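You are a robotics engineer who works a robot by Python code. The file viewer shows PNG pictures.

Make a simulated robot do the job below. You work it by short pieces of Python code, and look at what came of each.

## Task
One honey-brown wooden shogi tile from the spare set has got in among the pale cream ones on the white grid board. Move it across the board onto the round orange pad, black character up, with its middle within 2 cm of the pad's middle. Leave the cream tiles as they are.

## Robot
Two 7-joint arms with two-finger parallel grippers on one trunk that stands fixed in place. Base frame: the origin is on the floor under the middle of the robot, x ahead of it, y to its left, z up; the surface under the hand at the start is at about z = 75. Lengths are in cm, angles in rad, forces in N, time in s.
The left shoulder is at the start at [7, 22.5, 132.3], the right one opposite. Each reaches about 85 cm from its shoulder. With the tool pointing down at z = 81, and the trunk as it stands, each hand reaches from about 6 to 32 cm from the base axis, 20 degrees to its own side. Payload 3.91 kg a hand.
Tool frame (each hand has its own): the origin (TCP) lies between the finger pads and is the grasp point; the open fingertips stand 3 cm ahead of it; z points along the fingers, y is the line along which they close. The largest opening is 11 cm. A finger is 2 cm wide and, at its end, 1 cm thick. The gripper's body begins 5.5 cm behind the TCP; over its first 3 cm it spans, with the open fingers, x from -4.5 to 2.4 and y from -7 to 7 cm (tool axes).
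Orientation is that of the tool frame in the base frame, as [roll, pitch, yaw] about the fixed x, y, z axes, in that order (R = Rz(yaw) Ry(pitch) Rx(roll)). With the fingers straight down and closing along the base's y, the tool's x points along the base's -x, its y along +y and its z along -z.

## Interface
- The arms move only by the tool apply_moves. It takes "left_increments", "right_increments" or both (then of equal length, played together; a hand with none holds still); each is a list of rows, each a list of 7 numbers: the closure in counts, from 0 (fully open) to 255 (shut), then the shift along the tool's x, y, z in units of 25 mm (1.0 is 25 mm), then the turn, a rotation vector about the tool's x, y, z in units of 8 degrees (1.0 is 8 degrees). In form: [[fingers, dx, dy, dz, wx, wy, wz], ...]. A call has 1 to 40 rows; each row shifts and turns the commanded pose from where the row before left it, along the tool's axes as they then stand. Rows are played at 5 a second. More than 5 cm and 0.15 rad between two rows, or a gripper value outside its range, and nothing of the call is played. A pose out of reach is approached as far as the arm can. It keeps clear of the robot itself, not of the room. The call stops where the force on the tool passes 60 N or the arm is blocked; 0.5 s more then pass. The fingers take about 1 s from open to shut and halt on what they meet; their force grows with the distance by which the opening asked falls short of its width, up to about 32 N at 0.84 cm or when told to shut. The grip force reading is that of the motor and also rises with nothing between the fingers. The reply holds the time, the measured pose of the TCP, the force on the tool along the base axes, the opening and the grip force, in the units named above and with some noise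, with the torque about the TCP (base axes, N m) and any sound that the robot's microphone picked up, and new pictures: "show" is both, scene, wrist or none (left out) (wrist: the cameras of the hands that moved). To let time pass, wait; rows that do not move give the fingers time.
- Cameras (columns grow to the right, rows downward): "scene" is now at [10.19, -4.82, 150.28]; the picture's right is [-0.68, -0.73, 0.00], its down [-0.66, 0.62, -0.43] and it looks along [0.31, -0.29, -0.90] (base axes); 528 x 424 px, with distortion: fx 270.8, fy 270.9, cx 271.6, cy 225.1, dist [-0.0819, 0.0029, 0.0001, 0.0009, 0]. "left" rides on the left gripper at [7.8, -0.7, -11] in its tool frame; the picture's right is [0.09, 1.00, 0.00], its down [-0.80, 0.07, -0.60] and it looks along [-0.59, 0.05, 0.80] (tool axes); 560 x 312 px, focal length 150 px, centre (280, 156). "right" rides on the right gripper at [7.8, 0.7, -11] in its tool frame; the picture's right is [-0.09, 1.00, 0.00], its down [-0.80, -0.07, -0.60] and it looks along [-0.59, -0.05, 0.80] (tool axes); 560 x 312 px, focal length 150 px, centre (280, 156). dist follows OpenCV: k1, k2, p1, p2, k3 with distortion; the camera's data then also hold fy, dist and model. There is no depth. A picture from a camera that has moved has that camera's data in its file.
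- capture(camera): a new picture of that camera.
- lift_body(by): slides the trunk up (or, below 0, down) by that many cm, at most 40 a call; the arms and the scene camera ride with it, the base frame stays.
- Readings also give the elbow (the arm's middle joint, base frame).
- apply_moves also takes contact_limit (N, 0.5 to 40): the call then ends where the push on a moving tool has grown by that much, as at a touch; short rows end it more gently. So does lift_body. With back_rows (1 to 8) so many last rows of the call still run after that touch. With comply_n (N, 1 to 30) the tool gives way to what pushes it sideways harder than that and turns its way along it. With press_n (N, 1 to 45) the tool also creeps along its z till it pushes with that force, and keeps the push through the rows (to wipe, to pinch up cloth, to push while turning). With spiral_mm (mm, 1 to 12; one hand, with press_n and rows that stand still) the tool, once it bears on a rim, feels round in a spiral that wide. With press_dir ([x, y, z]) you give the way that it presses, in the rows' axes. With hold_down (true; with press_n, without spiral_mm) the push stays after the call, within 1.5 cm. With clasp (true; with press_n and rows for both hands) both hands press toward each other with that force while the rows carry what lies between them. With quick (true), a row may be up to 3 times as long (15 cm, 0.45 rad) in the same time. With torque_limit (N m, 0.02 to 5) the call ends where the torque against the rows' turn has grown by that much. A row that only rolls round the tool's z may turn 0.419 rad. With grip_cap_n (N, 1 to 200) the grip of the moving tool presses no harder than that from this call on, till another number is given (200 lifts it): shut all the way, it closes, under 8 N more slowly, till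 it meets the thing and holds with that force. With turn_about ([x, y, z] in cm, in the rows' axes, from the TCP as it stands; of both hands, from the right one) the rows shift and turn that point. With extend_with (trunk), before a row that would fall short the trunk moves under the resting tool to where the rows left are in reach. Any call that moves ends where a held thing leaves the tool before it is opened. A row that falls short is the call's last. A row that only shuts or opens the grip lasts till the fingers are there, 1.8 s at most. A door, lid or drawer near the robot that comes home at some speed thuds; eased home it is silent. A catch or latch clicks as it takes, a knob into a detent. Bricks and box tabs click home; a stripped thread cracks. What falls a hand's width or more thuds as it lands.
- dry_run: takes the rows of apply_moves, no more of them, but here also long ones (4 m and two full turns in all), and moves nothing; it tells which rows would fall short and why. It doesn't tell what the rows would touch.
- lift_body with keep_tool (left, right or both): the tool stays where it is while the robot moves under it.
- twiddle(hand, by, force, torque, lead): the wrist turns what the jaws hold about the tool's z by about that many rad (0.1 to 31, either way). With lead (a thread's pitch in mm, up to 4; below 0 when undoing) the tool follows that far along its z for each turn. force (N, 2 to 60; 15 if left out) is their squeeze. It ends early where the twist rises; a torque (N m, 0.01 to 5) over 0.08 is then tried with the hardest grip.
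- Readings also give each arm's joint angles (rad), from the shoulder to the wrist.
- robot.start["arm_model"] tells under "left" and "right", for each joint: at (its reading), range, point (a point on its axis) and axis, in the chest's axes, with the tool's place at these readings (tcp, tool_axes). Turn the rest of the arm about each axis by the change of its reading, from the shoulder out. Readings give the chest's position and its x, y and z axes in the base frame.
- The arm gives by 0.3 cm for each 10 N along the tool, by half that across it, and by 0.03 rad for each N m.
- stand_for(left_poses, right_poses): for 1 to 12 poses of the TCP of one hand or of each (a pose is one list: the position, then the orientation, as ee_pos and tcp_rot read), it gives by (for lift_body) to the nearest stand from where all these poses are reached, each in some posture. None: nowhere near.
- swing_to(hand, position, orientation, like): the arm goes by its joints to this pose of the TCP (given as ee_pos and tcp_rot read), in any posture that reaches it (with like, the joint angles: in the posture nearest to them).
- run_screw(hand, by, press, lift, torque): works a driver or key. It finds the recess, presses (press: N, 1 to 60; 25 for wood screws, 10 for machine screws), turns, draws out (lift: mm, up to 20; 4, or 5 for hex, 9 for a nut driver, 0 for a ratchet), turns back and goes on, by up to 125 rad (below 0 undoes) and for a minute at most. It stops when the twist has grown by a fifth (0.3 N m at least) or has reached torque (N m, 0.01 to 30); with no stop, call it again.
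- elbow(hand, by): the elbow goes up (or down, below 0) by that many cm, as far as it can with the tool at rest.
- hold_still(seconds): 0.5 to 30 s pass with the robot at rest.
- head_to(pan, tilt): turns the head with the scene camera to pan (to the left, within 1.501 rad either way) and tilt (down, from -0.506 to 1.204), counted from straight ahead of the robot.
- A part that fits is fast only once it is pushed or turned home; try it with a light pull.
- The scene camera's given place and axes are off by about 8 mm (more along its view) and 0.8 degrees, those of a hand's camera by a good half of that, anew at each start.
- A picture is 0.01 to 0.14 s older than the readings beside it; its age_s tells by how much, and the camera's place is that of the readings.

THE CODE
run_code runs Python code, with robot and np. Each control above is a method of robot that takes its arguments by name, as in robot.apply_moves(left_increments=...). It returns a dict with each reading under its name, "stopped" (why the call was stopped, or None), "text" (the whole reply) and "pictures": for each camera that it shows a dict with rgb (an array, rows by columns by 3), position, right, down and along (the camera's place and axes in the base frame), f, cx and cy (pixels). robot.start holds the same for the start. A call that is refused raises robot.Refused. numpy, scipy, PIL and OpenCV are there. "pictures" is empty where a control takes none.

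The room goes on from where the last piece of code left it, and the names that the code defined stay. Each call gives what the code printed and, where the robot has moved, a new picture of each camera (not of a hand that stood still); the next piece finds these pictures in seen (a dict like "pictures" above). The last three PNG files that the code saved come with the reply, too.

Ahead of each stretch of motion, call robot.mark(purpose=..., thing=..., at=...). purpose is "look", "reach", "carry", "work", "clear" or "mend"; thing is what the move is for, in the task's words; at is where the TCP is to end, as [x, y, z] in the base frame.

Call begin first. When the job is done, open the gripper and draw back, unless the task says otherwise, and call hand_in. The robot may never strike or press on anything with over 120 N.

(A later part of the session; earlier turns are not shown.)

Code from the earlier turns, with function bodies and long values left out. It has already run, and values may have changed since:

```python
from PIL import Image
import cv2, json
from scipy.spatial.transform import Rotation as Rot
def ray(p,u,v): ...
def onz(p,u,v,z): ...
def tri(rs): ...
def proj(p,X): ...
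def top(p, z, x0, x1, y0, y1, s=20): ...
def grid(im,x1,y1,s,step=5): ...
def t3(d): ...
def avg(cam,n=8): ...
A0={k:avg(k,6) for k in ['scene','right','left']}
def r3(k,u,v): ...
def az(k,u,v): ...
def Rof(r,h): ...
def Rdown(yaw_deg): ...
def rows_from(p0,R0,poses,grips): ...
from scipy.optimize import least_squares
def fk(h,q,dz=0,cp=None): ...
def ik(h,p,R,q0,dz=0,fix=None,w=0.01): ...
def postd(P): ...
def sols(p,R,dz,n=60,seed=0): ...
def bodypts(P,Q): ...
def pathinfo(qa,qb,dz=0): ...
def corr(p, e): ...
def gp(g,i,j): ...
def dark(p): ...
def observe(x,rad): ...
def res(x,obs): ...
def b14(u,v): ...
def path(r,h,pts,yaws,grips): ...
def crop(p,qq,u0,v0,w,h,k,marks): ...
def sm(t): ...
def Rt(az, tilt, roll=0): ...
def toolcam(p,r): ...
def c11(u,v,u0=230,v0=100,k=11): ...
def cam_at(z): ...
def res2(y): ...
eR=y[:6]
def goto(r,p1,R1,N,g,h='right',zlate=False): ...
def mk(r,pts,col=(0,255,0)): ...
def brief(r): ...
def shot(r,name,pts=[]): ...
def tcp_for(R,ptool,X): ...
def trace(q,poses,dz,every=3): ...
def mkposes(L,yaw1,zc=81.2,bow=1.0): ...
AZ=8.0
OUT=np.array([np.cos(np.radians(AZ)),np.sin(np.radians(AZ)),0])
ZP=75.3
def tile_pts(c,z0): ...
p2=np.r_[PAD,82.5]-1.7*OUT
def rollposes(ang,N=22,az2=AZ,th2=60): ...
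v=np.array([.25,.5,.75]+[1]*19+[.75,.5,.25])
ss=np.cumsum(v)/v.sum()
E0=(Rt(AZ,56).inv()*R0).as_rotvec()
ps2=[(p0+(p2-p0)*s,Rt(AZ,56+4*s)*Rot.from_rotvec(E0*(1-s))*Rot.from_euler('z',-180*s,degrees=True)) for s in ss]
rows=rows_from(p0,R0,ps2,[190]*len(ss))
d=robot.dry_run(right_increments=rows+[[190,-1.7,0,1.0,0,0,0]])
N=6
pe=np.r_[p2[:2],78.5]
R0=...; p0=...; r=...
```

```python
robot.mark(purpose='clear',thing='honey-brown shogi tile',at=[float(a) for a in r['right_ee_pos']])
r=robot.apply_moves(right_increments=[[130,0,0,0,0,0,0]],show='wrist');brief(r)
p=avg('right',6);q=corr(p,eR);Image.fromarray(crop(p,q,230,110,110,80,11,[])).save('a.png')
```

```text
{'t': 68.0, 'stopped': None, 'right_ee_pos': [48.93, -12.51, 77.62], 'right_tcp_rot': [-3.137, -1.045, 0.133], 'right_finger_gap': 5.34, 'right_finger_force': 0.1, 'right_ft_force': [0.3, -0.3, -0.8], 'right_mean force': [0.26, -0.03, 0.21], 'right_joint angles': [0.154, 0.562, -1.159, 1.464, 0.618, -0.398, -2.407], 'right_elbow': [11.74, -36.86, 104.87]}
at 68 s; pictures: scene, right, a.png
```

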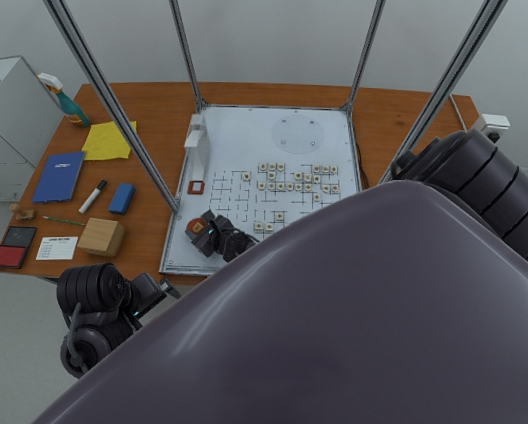

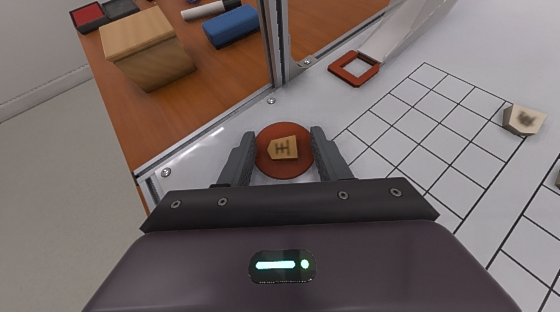

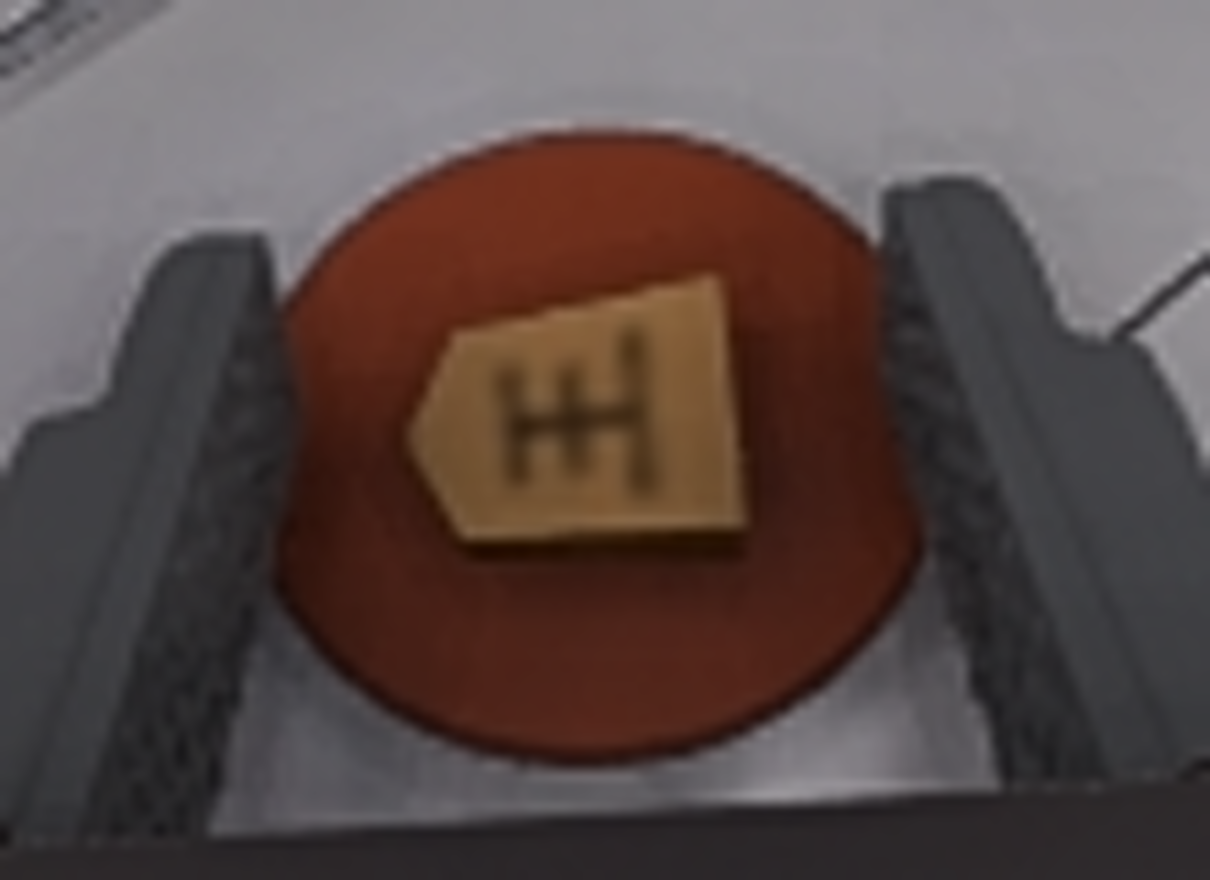

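```python
pts=np.array([onz(q,*c11(*uv,230,110),ZP)[:2] for uv in[(610,128),(420,175),(290,310),(290,590),(420,705),(590,752),(780,690),(905,540),(870,245),(760,160)]]);f=least_squares(lambda a:np.linalg.norm(pts-a[:2],axis=1)-a[2],[50,-12,3]);print('pad',f.x)
W=np.array([onz(q,*c11(*uv,230,110),ZP+h)[:2] for uv,h in[((720,272),.85),((748,524),.85),((466,540),.52),((403,436),.45),((452,330),.52)]]);m=cv2.moments(W.astype(np.float32));cen=np.array([m['m10'],m['m01']])/m['m00'];print('tile',cen,'off',np.linalg.norm(cen-f.x[:2]))
R0=Rof(r,'right');p0=np.array(r['right_ee_pos']);N=9
ps2=[(p0+[0,0,13*sm(i/N)]-OUT*3*sm((i-2)/(N-2)),R0) for i in range(1,N+1)]
rows=rows_from(p0,R0,ps2,[130,130]+[0]*(N-2));d=robot.dry_run(right_increments=rows);print(d['text'])
if d['text'].strip()=='every row is in reach':
    robot.mark(purpose='clear',thing='honey-brown shogi tile',at=[float(a) for a in ps2[-1][0]])
    r=robot.apply_moves(right_increments=rows);brief(r)
    A6={k:avg(k,6) for k in['scene','right','left']}
    Image.fromarray(A6['scene']['rgb'][95:285,150:370]).resize((220*7,190*7),Image.BICUBIC).save('a.png')
    Image.fromarray(np.hstack([grid(top(pp,75.6,12,62,-64,-14,12),62,-14,12,5) for pp in(A0['right'],A6['scene'],A6['left'])])).save('b.png')
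```

```text
pad [ 50.36 -12.43   3.24]
tile [ 49.99 -12.46] off 0.37476430091272184
every row is in reach
{'t': 70.1, 'stopped': None, 'right_ee_pos': [45.87, -13.05, 90.6], 'right_tcp_rot': [3.14, -1.046, 0.142], 'right_finger_gap': 11.0, 'right_finger_force': 0.1, 'right_ft_force': [-0.8, -0.5, 0.7], 'right_mean force': None, 'right_joint angles': [0.11, 0.801, -1.129, 1.998, 0.705, -0.677, -2.564], 'right_elbow': [10.26, -42.87, 108.98]}
at 70 s; pictures: scene, right, a.png, b.png
```

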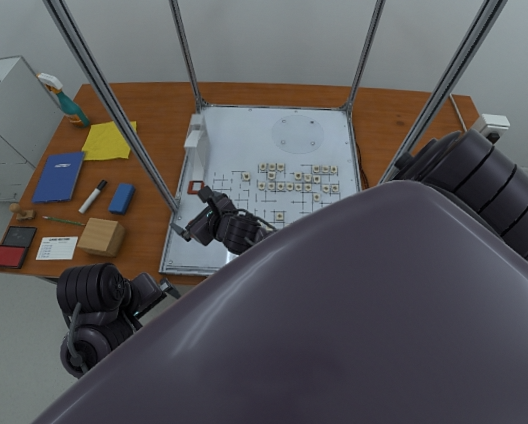

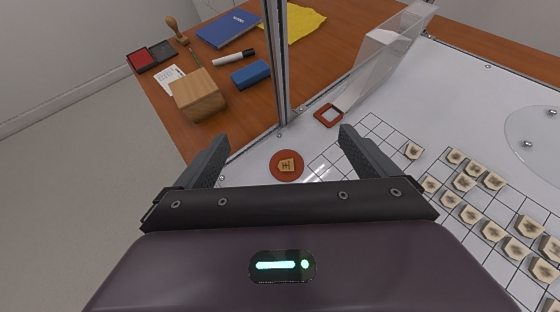

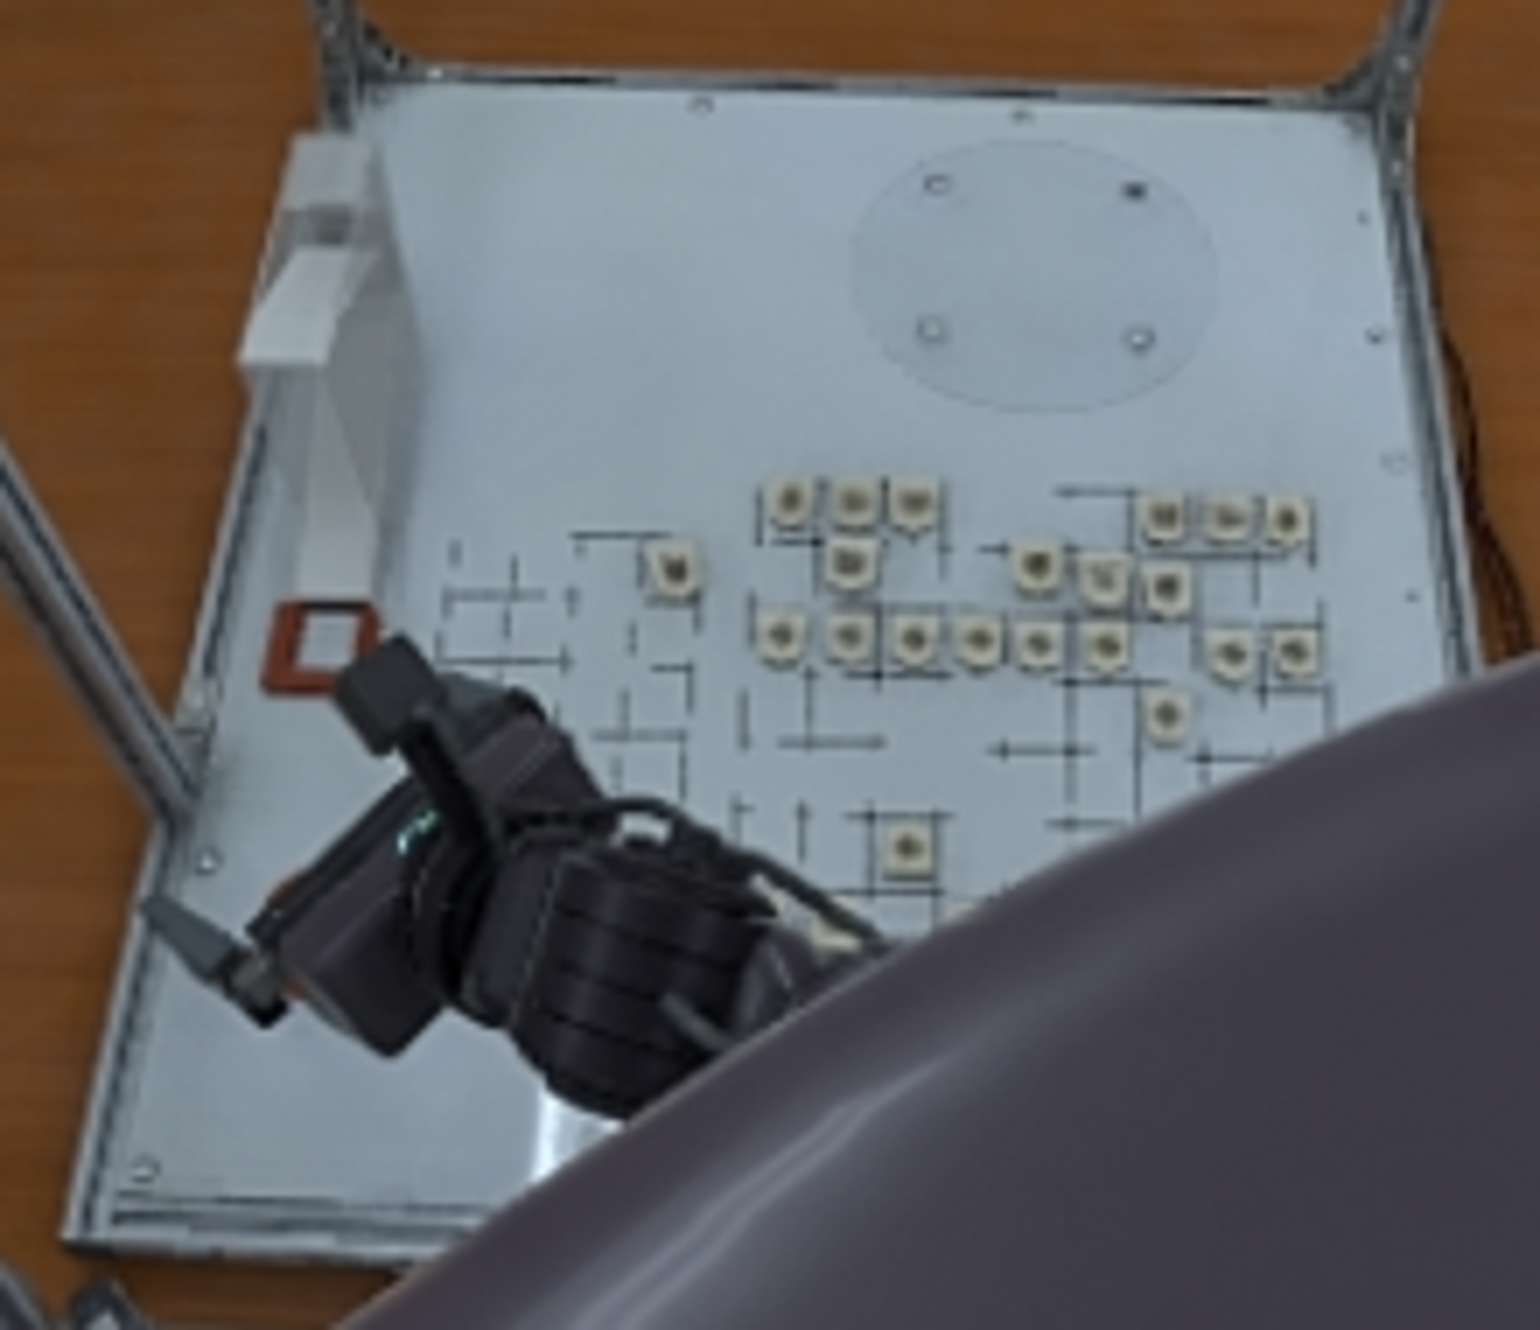

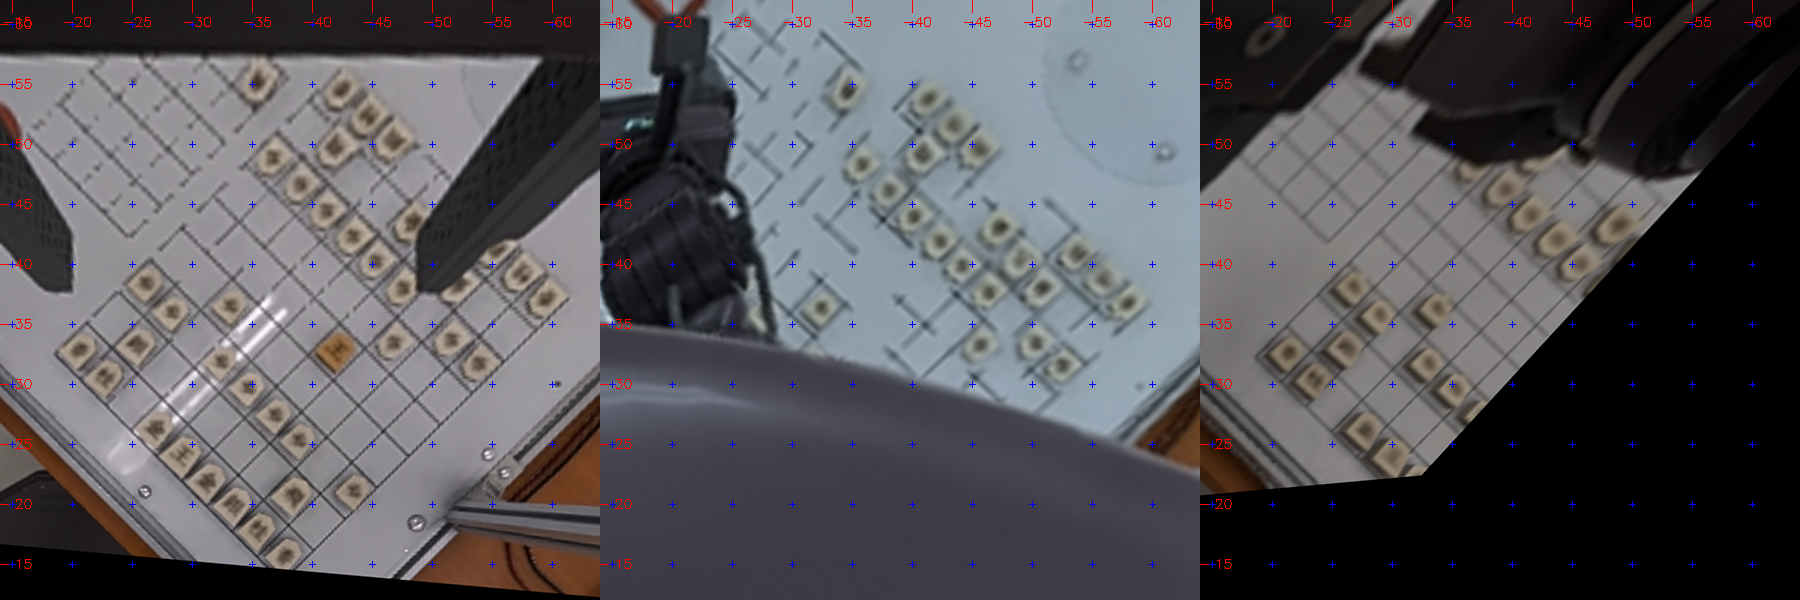

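Request:
hand_in()

```text
Handed in.
```

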